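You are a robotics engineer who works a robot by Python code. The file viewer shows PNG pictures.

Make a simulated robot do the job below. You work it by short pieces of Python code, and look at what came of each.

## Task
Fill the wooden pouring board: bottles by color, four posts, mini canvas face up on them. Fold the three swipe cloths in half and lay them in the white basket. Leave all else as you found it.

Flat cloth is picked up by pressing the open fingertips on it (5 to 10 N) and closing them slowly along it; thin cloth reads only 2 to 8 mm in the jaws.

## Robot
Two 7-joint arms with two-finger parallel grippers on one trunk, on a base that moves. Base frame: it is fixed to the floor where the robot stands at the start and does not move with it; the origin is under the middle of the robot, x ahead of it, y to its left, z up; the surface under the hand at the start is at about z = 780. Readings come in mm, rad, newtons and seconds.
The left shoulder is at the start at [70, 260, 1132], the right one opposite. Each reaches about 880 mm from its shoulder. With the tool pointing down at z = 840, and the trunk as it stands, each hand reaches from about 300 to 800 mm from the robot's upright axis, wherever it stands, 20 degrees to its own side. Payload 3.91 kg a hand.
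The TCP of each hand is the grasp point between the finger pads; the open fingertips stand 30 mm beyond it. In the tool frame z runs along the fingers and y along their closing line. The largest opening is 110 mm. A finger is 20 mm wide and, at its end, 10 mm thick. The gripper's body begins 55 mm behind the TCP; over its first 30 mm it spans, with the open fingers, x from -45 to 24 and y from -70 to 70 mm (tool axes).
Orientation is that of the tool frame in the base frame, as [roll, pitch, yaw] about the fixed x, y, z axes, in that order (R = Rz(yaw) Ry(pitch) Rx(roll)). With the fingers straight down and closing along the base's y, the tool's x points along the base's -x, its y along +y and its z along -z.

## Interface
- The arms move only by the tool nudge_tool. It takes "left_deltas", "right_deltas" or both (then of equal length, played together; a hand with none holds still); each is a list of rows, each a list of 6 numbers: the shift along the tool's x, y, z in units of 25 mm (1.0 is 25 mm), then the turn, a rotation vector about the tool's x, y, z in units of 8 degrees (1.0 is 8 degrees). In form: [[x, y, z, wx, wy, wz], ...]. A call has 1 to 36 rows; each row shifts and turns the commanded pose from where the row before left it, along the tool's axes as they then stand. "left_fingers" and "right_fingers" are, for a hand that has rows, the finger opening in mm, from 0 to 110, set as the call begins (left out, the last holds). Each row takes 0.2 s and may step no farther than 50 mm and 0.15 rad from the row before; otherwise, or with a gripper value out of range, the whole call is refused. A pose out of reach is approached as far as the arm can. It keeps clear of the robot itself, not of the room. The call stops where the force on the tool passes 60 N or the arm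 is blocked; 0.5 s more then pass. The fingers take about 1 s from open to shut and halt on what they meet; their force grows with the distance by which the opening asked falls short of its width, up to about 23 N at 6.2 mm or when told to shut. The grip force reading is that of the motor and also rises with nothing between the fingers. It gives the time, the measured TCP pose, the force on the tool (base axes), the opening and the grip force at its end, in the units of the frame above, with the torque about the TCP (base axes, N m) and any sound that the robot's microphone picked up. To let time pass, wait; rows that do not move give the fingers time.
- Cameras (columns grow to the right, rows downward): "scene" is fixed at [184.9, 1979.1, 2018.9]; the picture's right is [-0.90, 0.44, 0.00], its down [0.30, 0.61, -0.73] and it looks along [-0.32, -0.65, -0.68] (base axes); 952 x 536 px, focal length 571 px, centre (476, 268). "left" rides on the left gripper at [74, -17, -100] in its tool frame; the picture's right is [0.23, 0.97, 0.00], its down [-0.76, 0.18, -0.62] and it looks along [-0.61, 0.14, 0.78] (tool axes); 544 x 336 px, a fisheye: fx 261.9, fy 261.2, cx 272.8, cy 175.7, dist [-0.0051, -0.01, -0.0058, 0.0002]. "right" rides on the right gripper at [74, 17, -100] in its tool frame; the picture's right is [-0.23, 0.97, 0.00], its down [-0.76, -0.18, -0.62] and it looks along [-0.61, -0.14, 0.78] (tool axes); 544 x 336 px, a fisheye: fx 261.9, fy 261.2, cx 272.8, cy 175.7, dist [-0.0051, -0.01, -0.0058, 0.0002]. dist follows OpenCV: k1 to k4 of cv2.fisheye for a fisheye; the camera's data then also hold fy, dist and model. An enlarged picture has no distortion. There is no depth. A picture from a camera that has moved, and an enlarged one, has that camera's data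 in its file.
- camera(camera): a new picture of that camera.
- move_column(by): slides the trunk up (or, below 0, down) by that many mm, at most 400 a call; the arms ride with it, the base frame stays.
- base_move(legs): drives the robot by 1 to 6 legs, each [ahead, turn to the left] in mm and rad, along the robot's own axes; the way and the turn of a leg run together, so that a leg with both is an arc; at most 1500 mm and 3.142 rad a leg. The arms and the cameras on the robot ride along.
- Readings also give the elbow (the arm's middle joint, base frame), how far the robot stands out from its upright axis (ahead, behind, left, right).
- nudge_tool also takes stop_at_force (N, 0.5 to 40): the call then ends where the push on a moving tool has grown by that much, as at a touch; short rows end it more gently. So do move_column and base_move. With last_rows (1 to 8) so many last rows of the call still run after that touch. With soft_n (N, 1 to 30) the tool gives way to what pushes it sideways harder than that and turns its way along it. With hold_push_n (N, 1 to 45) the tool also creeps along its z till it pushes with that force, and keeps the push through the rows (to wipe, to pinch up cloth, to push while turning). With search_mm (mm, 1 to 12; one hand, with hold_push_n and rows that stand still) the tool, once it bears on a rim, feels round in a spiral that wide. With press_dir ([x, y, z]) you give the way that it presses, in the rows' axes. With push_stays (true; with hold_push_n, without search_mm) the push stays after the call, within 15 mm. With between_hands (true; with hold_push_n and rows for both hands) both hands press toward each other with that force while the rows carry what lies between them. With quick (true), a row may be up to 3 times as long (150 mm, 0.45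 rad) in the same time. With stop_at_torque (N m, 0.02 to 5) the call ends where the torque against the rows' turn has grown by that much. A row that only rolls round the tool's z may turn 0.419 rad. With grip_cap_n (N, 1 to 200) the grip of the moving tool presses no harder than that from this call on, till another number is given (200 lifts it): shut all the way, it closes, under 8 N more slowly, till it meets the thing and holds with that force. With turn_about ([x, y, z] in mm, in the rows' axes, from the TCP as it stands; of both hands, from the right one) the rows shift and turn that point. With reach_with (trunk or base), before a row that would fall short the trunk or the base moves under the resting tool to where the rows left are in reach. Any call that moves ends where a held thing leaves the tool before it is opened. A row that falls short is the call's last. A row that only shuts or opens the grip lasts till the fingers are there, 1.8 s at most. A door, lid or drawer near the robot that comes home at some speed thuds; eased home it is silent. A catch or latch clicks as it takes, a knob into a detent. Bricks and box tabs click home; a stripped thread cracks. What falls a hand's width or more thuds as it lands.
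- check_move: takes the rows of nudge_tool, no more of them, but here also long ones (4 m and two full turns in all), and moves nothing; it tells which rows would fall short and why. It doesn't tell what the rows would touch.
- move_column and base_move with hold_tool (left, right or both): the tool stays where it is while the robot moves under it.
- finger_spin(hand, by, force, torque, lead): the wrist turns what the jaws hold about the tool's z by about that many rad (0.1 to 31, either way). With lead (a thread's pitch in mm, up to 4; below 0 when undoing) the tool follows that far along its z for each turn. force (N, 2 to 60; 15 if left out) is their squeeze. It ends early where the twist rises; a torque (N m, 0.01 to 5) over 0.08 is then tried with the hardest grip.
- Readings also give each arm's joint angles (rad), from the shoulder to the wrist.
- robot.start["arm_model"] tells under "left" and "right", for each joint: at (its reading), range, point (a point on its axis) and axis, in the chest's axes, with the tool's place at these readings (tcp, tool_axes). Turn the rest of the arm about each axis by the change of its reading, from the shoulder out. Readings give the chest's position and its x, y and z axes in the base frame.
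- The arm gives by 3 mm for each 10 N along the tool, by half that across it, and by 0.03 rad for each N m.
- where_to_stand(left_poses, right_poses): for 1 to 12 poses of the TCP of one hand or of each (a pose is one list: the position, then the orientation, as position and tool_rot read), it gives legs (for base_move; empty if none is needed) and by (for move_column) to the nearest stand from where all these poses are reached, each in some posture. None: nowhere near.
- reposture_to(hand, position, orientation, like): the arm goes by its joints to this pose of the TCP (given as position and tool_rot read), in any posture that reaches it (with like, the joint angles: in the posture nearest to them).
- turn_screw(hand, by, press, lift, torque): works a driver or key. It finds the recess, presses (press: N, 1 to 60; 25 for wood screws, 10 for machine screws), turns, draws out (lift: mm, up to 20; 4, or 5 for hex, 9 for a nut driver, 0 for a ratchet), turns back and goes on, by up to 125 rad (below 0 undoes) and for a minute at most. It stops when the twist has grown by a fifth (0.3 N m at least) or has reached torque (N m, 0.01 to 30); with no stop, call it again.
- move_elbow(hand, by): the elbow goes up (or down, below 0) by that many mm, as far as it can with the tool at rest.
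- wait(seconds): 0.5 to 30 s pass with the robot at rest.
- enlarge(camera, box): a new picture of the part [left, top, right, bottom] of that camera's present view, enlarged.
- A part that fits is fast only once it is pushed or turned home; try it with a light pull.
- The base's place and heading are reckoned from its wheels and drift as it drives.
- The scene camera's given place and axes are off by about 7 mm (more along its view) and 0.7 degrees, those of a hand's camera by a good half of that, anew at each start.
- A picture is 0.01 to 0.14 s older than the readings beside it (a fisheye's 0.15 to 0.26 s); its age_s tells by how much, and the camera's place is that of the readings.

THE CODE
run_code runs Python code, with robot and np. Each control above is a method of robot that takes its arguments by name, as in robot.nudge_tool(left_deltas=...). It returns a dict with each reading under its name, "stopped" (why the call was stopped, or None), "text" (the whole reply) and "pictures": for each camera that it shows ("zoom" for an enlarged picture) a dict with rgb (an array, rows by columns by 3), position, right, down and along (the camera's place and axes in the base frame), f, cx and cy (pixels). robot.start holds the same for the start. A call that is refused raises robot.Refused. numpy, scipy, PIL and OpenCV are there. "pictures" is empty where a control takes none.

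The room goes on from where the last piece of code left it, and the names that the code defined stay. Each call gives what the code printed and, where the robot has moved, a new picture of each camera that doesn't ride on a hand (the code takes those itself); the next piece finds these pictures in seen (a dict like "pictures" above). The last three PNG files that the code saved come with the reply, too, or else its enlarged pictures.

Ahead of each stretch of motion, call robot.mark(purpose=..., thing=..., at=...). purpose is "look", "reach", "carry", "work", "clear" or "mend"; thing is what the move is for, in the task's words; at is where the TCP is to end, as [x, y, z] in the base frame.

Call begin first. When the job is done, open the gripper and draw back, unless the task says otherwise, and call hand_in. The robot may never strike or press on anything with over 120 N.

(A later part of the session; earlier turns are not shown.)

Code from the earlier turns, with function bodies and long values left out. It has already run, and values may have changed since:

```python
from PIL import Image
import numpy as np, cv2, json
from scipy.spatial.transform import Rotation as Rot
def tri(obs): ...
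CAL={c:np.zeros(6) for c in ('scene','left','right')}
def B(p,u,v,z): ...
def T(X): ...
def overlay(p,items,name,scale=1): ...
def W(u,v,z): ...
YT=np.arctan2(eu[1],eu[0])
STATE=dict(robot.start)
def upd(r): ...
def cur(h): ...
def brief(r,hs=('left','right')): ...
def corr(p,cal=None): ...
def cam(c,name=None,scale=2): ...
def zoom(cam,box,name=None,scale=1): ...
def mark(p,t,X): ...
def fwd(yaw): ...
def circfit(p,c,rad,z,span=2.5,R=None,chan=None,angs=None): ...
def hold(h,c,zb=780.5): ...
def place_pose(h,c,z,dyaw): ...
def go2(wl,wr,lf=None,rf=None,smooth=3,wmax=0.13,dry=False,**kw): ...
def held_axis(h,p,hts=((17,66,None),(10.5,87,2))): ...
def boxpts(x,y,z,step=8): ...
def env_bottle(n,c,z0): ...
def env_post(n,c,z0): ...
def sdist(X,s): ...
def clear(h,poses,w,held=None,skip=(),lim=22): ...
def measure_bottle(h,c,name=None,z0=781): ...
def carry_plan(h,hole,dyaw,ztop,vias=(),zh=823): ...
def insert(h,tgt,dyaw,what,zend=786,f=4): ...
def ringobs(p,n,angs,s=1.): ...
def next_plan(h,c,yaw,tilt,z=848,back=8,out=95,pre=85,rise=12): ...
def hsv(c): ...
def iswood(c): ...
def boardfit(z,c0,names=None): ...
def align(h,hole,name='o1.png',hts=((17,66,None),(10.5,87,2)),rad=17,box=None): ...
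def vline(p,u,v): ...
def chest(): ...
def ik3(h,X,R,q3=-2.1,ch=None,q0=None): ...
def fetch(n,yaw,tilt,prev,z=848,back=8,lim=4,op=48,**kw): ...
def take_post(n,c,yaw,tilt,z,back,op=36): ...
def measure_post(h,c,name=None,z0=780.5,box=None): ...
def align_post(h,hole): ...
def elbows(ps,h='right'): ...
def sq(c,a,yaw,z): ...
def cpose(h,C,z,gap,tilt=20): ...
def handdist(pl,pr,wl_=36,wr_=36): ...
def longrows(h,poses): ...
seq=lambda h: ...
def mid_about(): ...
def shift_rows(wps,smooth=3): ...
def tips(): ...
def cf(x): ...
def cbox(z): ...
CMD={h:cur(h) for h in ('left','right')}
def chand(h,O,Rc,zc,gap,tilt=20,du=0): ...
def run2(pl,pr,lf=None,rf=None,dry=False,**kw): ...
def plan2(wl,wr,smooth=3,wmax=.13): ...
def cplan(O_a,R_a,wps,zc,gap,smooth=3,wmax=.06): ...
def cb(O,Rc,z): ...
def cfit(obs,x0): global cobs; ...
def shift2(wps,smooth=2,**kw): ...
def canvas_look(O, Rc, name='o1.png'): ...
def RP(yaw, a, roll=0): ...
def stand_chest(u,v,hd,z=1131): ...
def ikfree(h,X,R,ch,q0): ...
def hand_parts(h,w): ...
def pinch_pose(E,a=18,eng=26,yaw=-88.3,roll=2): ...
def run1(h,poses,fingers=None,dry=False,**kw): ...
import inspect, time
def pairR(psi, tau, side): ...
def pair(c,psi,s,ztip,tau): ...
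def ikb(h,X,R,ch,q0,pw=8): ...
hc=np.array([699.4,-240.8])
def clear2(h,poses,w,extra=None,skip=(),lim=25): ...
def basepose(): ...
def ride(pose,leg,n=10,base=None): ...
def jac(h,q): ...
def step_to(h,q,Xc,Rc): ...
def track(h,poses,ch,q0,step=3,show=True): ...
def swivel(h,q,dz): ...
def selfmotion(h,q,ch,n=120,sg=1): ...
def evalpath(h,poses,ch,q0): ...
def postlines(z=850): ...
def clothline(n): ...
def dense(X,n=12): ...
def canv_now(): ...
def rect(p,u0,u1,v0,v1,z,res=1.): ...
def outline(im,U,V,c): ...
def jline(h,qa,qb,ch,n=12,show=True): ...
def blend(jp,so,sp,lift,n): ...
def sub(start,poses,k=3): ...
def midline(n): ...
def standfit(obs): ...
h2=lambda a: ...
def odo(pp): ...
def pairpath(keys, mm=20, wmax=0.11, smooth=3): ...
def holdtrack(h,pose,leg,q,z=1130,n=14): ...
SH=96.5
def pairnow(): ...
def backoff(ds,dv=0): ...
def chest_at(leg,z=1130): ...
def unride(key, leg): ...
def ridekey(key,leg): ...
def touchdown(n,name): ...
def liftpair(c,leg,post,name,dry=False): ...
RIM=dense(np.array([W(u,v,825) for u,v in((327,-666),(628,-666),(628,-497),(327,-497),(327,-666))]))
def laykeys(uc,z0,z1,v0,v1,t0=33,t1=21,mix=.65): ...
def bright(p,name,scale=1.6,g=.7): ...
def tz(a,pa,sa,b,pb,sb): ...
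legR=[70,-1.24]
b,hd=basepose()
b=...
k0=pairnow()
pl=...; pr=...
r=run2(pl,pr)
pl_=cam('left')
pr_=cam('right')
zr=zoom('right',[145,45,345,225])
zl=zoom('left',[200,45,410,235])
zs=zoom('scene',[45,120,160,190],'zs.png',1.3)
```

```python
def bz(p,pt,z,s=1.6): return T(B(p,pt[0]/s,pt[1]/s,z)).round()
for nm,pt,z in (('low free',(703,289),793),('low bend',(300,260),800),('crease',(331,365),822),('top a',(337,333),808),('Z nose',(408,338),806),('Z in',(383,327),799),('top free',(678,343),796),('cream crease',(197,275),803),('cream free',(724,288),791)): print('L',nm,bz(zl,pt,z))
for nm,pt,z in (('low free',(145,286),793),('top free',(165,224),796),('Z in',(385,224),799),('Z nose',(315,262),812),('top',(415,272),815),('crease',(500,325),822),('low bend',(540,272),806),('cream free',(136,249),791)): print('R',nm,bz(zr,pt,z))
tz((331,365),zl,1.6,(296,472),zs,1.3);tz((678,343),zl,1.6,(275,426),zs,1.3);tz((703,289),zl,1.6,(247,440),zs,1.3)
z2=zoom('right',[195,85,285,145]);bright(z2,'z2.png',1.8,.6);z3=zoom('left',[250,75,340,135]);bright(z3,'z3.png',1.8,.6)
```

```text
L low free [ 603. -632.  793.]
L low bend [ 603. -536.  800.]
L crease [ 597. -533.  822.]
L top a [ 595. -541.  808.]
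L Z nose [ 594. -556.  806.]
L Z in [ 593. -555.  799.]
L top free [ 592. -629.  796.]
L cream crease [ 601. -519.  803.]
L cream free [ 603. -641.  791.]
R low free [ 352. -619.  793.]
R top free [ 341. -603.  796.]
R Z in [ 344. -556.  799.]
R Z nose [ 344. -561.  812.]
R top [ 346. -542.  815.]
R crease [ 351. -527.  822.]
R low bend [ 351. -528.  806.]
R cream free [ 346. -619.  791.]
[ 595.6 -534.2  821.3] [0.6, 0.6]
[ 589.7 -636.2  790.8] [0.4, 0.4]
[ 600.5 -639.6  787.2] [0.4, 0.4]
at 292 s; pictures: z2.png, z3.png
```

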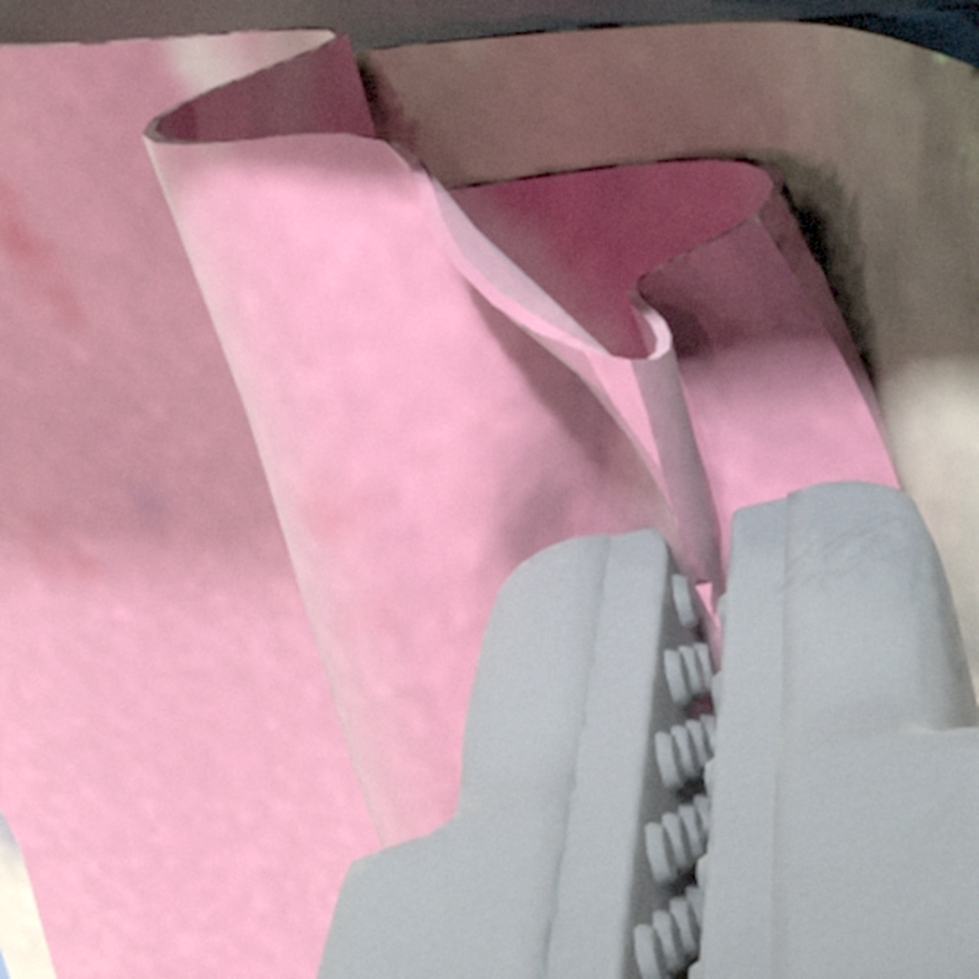

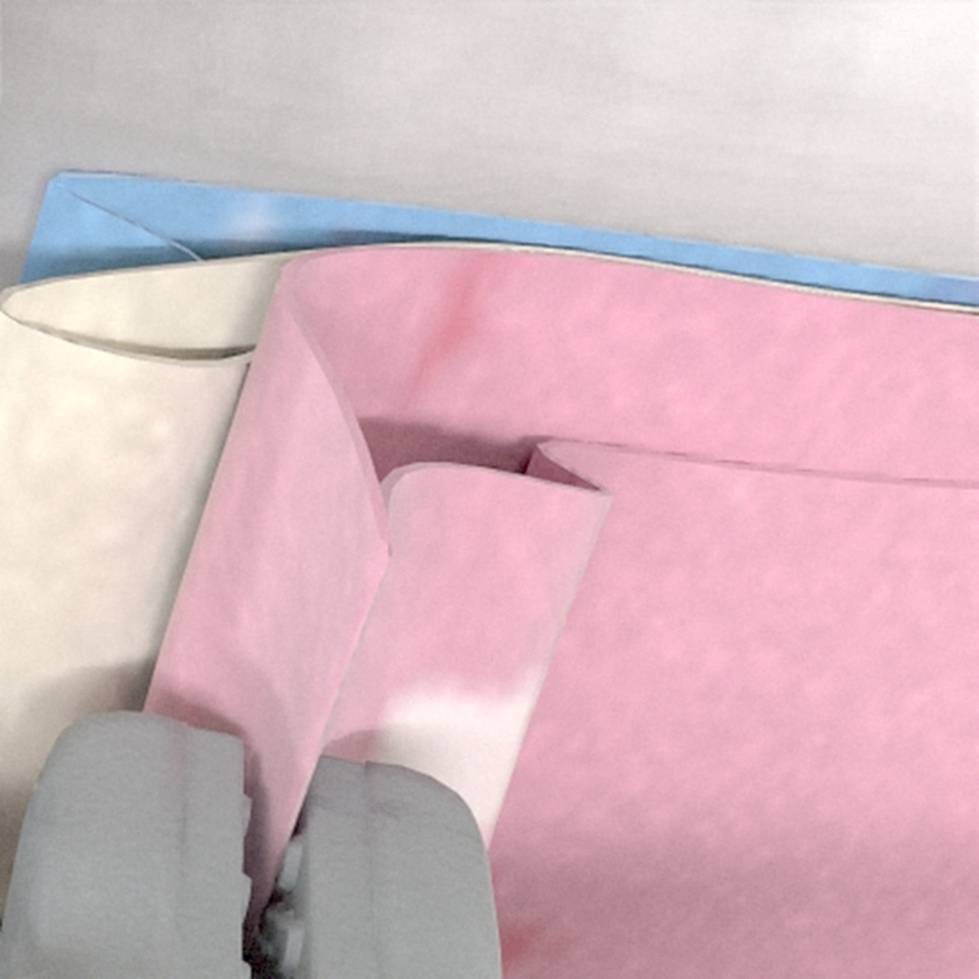

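```python
pl,pr=backoff((0,0,0,3,9,18,28,34),0)
mark('clear','pink swipe cloth',pl[-1][0])
r=run2(pl,pr,14,14)
time.sleep(.7);pl_=cam('left');pr_=cam('right')
zr=zoom('right',[145,35,345,225]);bright(zr,'zr.png');zl=zoom('left',[200,35,410,235]);bright(zl,'zl.png');zs=zoom('scene',[45,120,160,190],'zs.png',1.3)
```

```text
t=295.3 stopped=None
 left T=[ 572.69 -503.68  870.6 ] F=[0.2, -0.6, -0.5] w=13.9 g=0.0 q=[1.78, 0.34, -2.056, 1.445, -0.833, 0.04, 0.545] elbow=[ 620.47 -183.82 1194.  ]
 right T=[ 379.89 -506.02  870.2 ] F=[-0.5, 0.2, 0.2] w=13.9 g=0.0 q=[1.915, -0.206, -2.171, 1.546, -1.196, 0.061, 2.316] elbow=[ 193.29 -478.23 1239.  ]
 left joints allow a turn about the tool's z of: [3.84, -2.793]
 right joints allow a turn about the tool's z of: [0.698, -2.269]
 err left [0.17 0.28 0.69] [ 0.04 -0.17  0.04] F [ 0.03 -0.63 -0.5 ]
 err right [0.35 0.73 0.29] [-0.21  0.06  0.24] F [-0.43  0.33  0.2 ]
at 295 s; pictures: scene, zr.png, zl.png, zs.png
```

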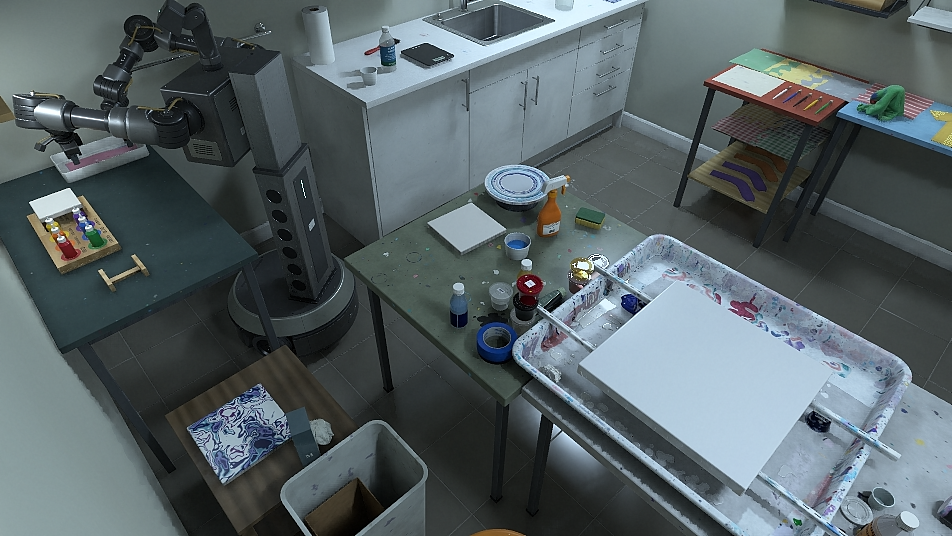

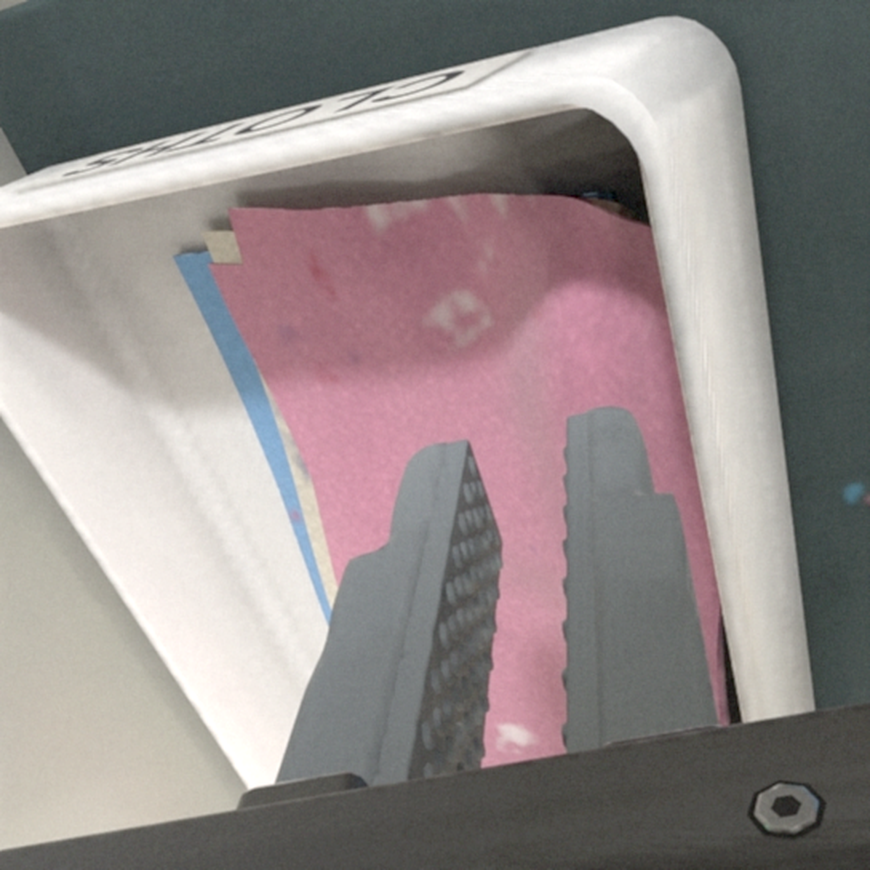

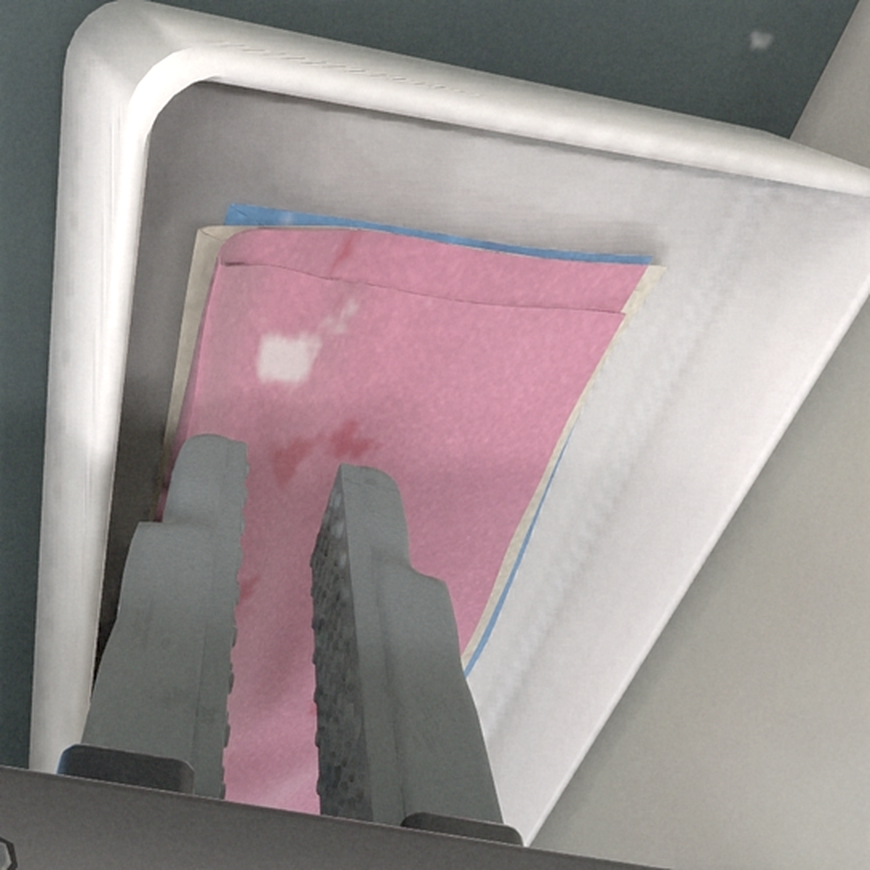

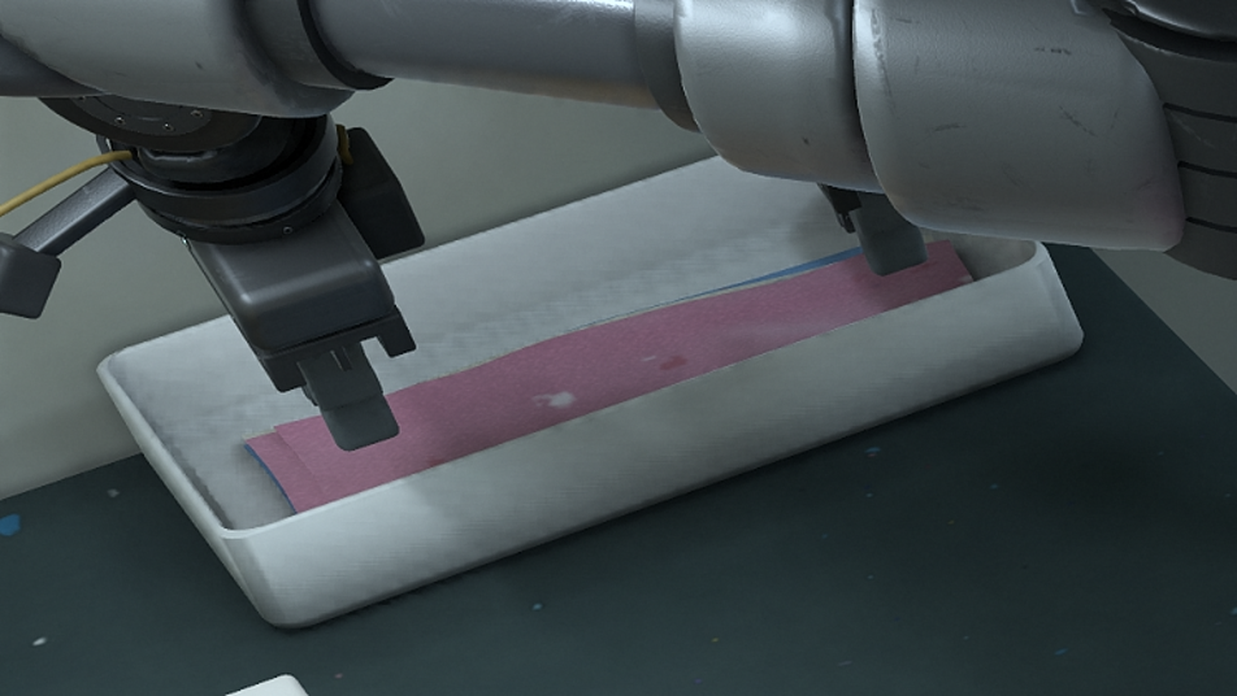

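```python
k0=pairnow();print(np.round(k0,1))
pl,pr=pairpath([k0,(k0[0]-3,k0[1]+14,1,100,880,20,22),(420,-415,20,115,955,8,22)],smooth=2)
track('left',pl,chest(),STATE['left_joint angles'],0);track('right',pr,chest(),STATE['right_joint angles'],0)
clear2('left',pl,70,lim=25);clear2('right',pr,70,lim=25)
mark('clear','pink swipe cloth',pl[-1][0])
r=run2(pl,pr,70,70,grip_cap_n=200)
time.sleep(.7);pl_=cam('left','l.png');pr_=cam('right','r.png');zs=zoom('scene',[10,120,190,300],'zs.png',1.6)
```

```text
[ 474.5 -522.7    0.    96.5  842.3   23. ]
   left end [ 2.07  0.45 -1.93  1.91 -1.24  0.25  1.18] elbow [ 625. -124. 1292.] min [ 620. -182. 1201.] max [ 625. -124. 1292.] margin j5 0.23 err 0.0
   right end [ 2.15  0.07 -1.93  1.93 -1.15  0.31  2.1 ] elbow [  97. -515. 1331.] min [  97. -515. 1246.] max [ 188. -481. 1331.] margin j2 0.21 err 0.0
 clear left {('finger', 'basket'): (15.1, 0)}
 clear right {('finger', 'basket'): (14.7, 0)}
t=297.8 stopped=None
 left T=[ 525.75 -365.32  985.1 ] F=[0.2, -0.3, -0.4] w=69.7 g=0.0 q=[2.066, 0.454, -1.918, 1.913, -1.251, 0.241, 1.189] elbow=[ 625.49 -124.01 1290.  ]
 right T=[ 311.   -446.46  985.4 ] F=[-0.3, 0.0, 0.0] w=69.3 g=0.1 q=[2.149, 0.075, -1.92, 1.939, -1.155, 0.309, 2.101] elbow=[  95.88 -515.78 1330.  ]
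 left joints allow a turn about the tool's z of: [4.189, -1.745]
 right joints allow a turn about the tool's z of: [0.873, -5.236]
 err left [-0.4   0.06  0.39] [-0.23 -0.17  0.15] F [ 0.11 -0.34 -0.4 ]
 err right [-0.18  0.69  0.69] [ 0.08 -0.3   0.24] F [-0.29  0.08  0.  ]
at 298 s; pictures: scene, l.png, r.png, zs.png
```

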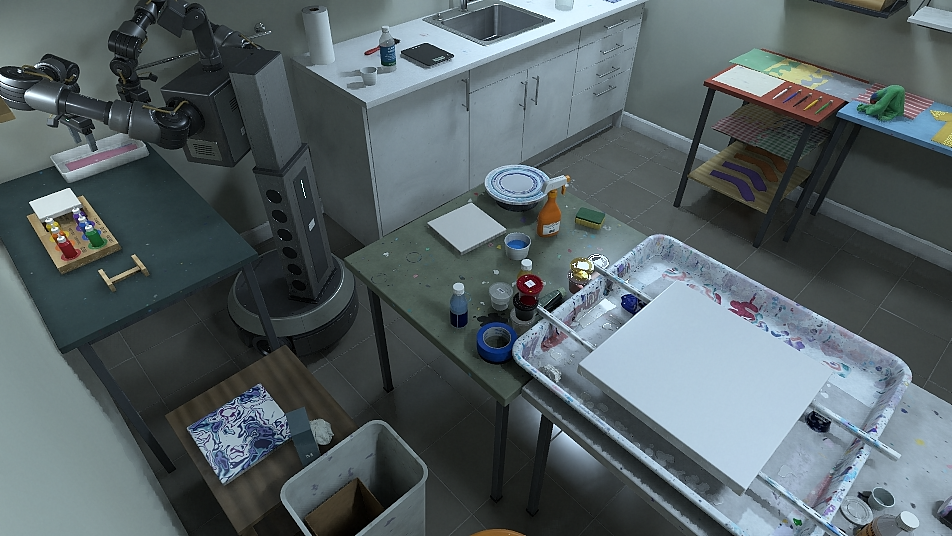

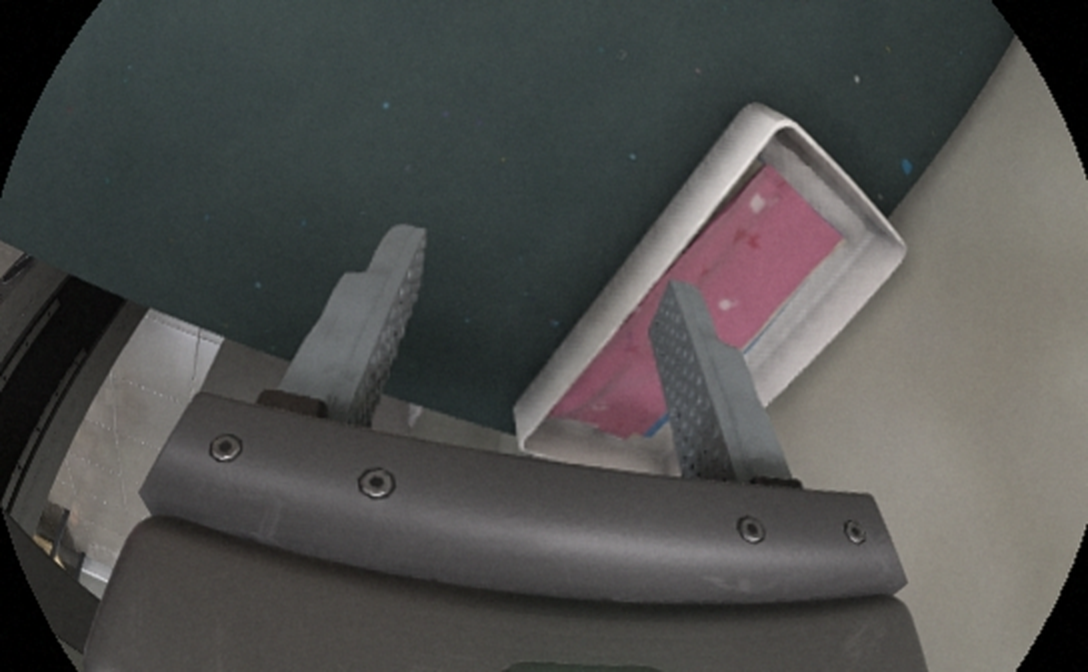

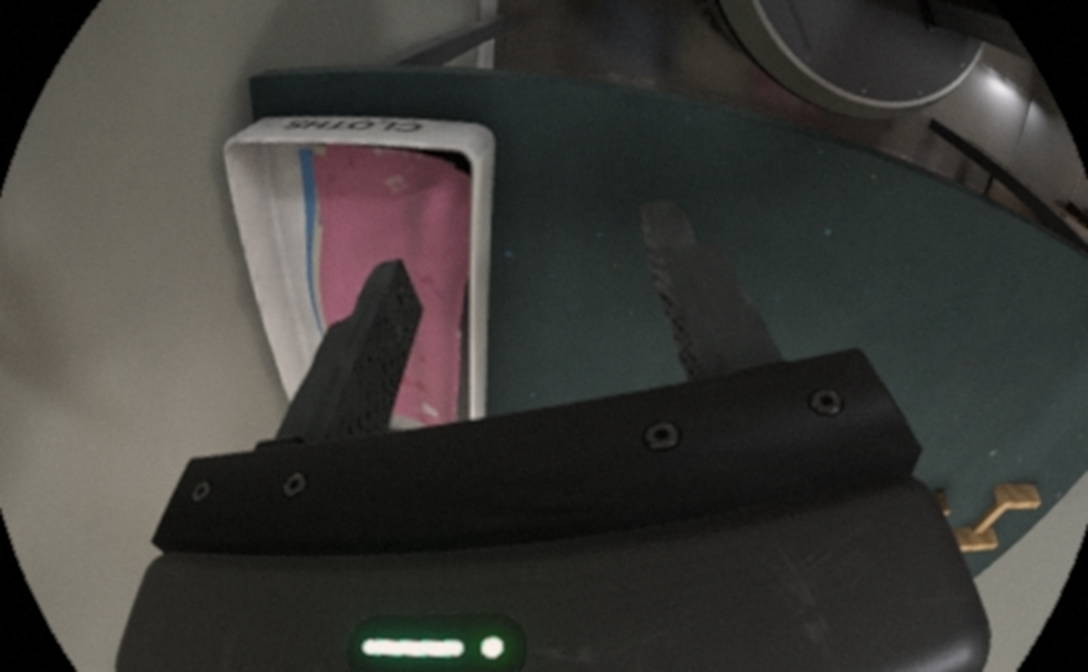

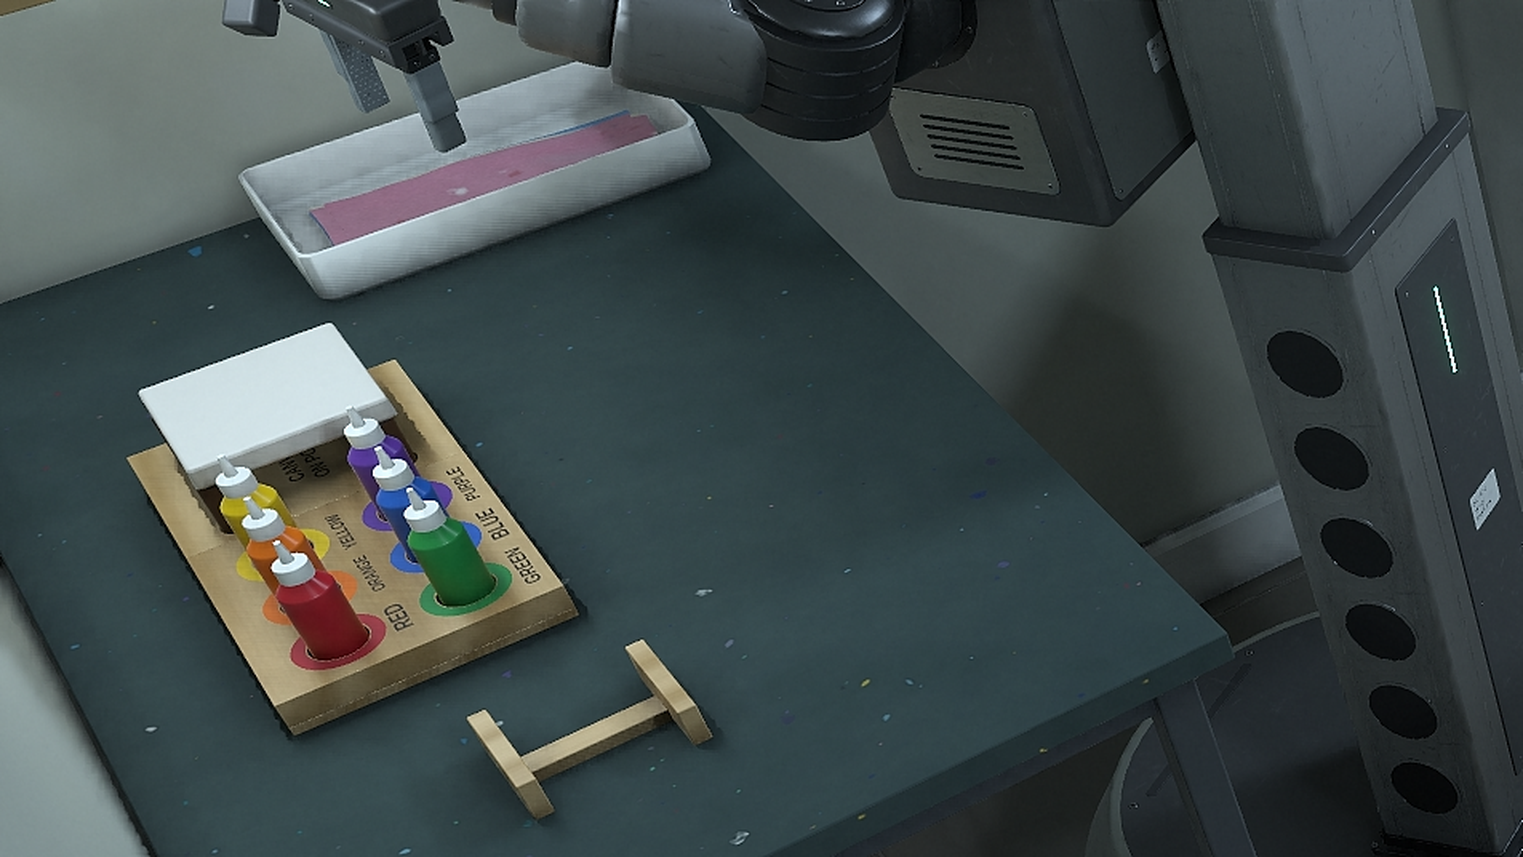

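```python
now=cam('scene');a=np.asarray(robot.start['pictures']['scene']['rgb']).astype(float);b_=np.asarray(now['rgb']).astype(float)
d=np.abs(cv2.GaussianBlur(a,(0,0),1)*b_.mean()/a.mean()-cv2.GaussianBlur(b_,(0,0),1)).max(2)
Image.fromarray(np.vstack([a.astype(np.uint8),np.repeat((d*4).clip(0,255).astype(np.uint8)[...,None],3,2)])).resize((1428,1608)).save('diff.png')
z1=zoom('scene',[20,178,100,238]);Rc=Rot.from_euler('z',1.3,degrees=True).as_matrix()
overlay(z1,[cb(np.array([*hc,858.5]),Rc,8),cb(np.array([*hc,858.5]),Rc,-8)],'z1.png',1.3)
zl=zoom('left',[250,40,470,250]);bright(zl,'zl.png',1.8)
```

```text
at 298 s; pictures: diff.png, z1.png, zl.png
```

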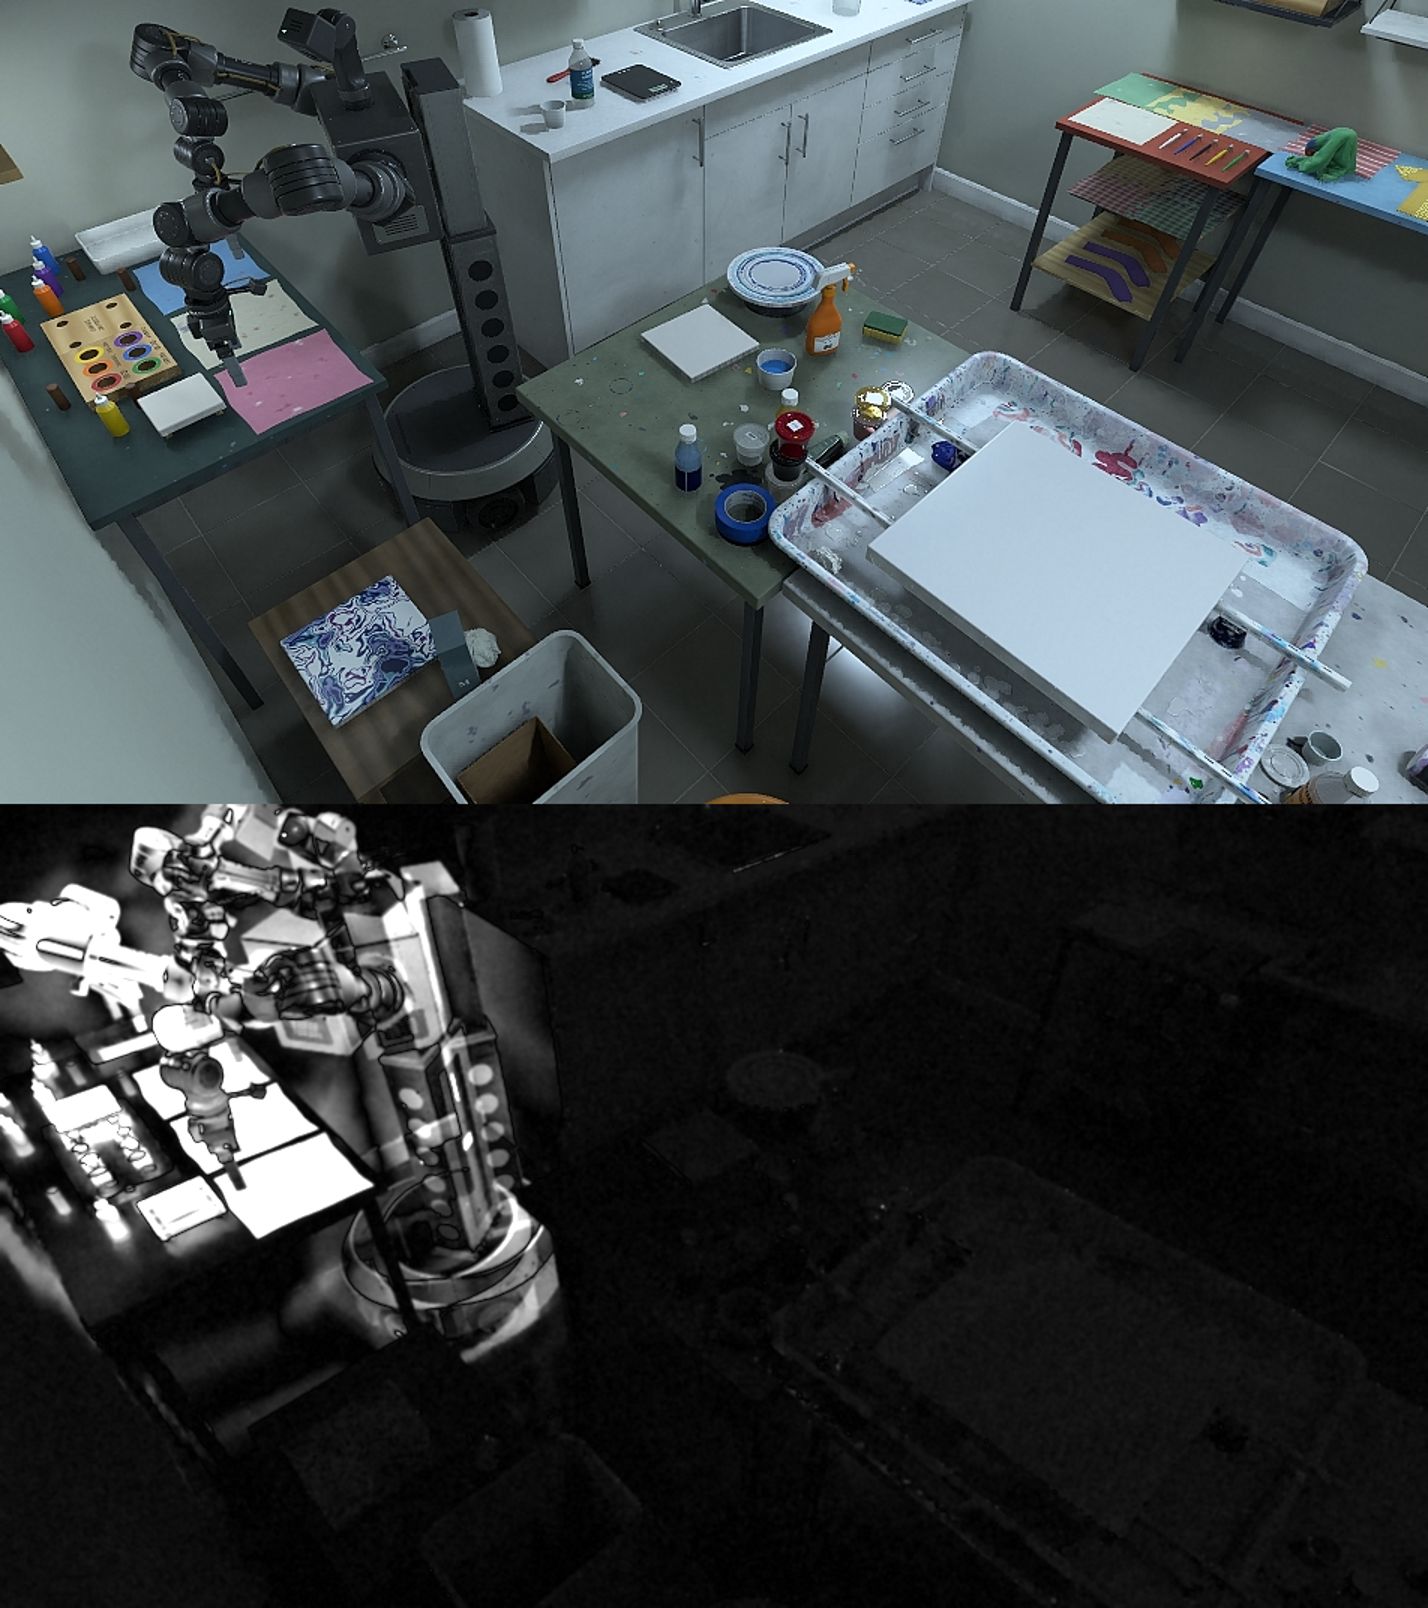

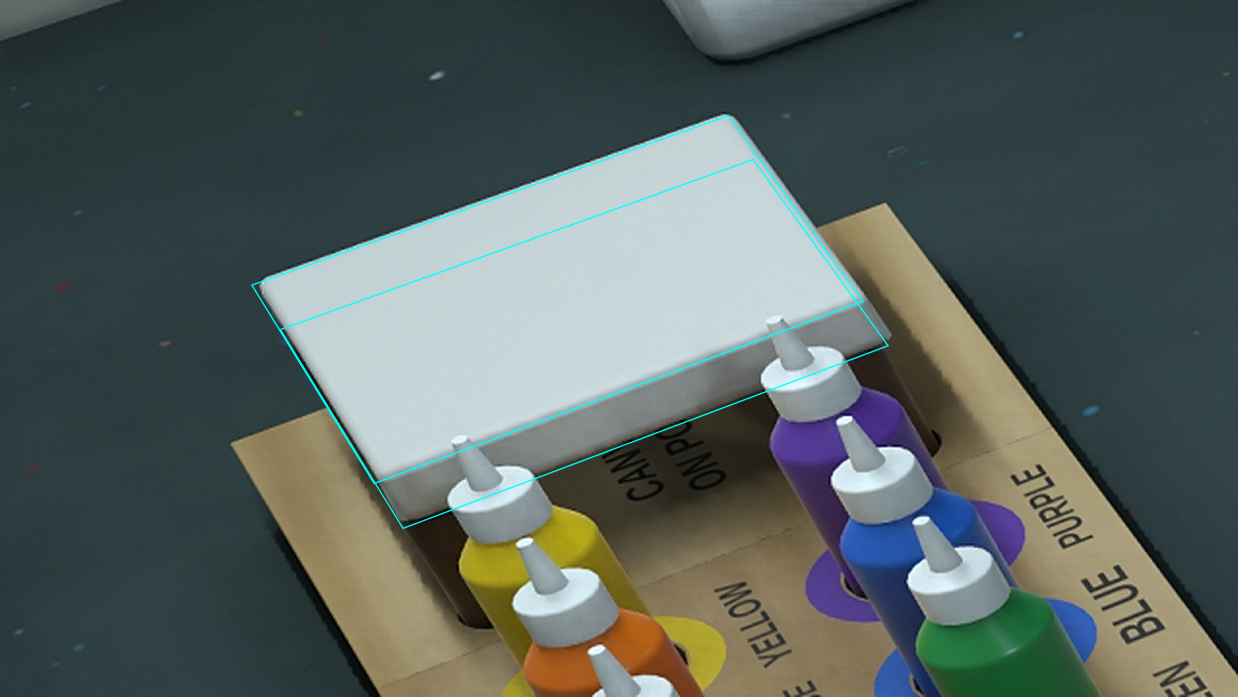

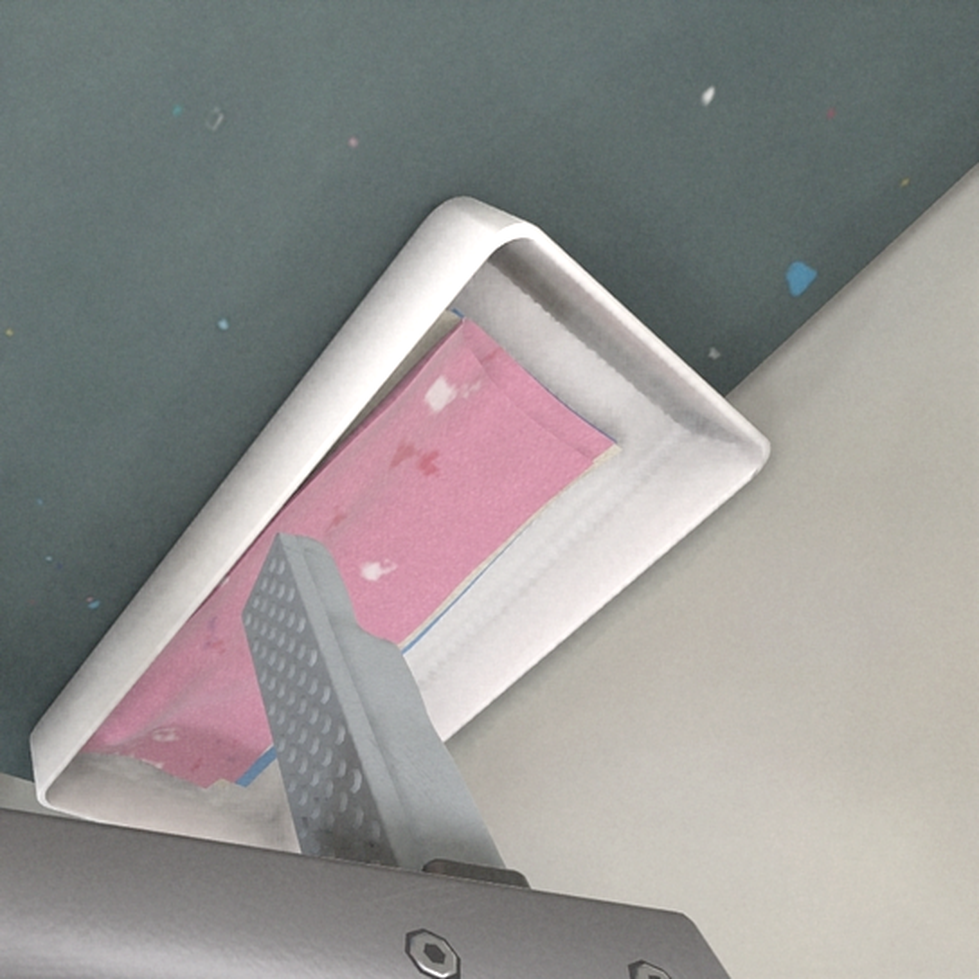

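Request:
hand_in()

```text
Handed in.
```

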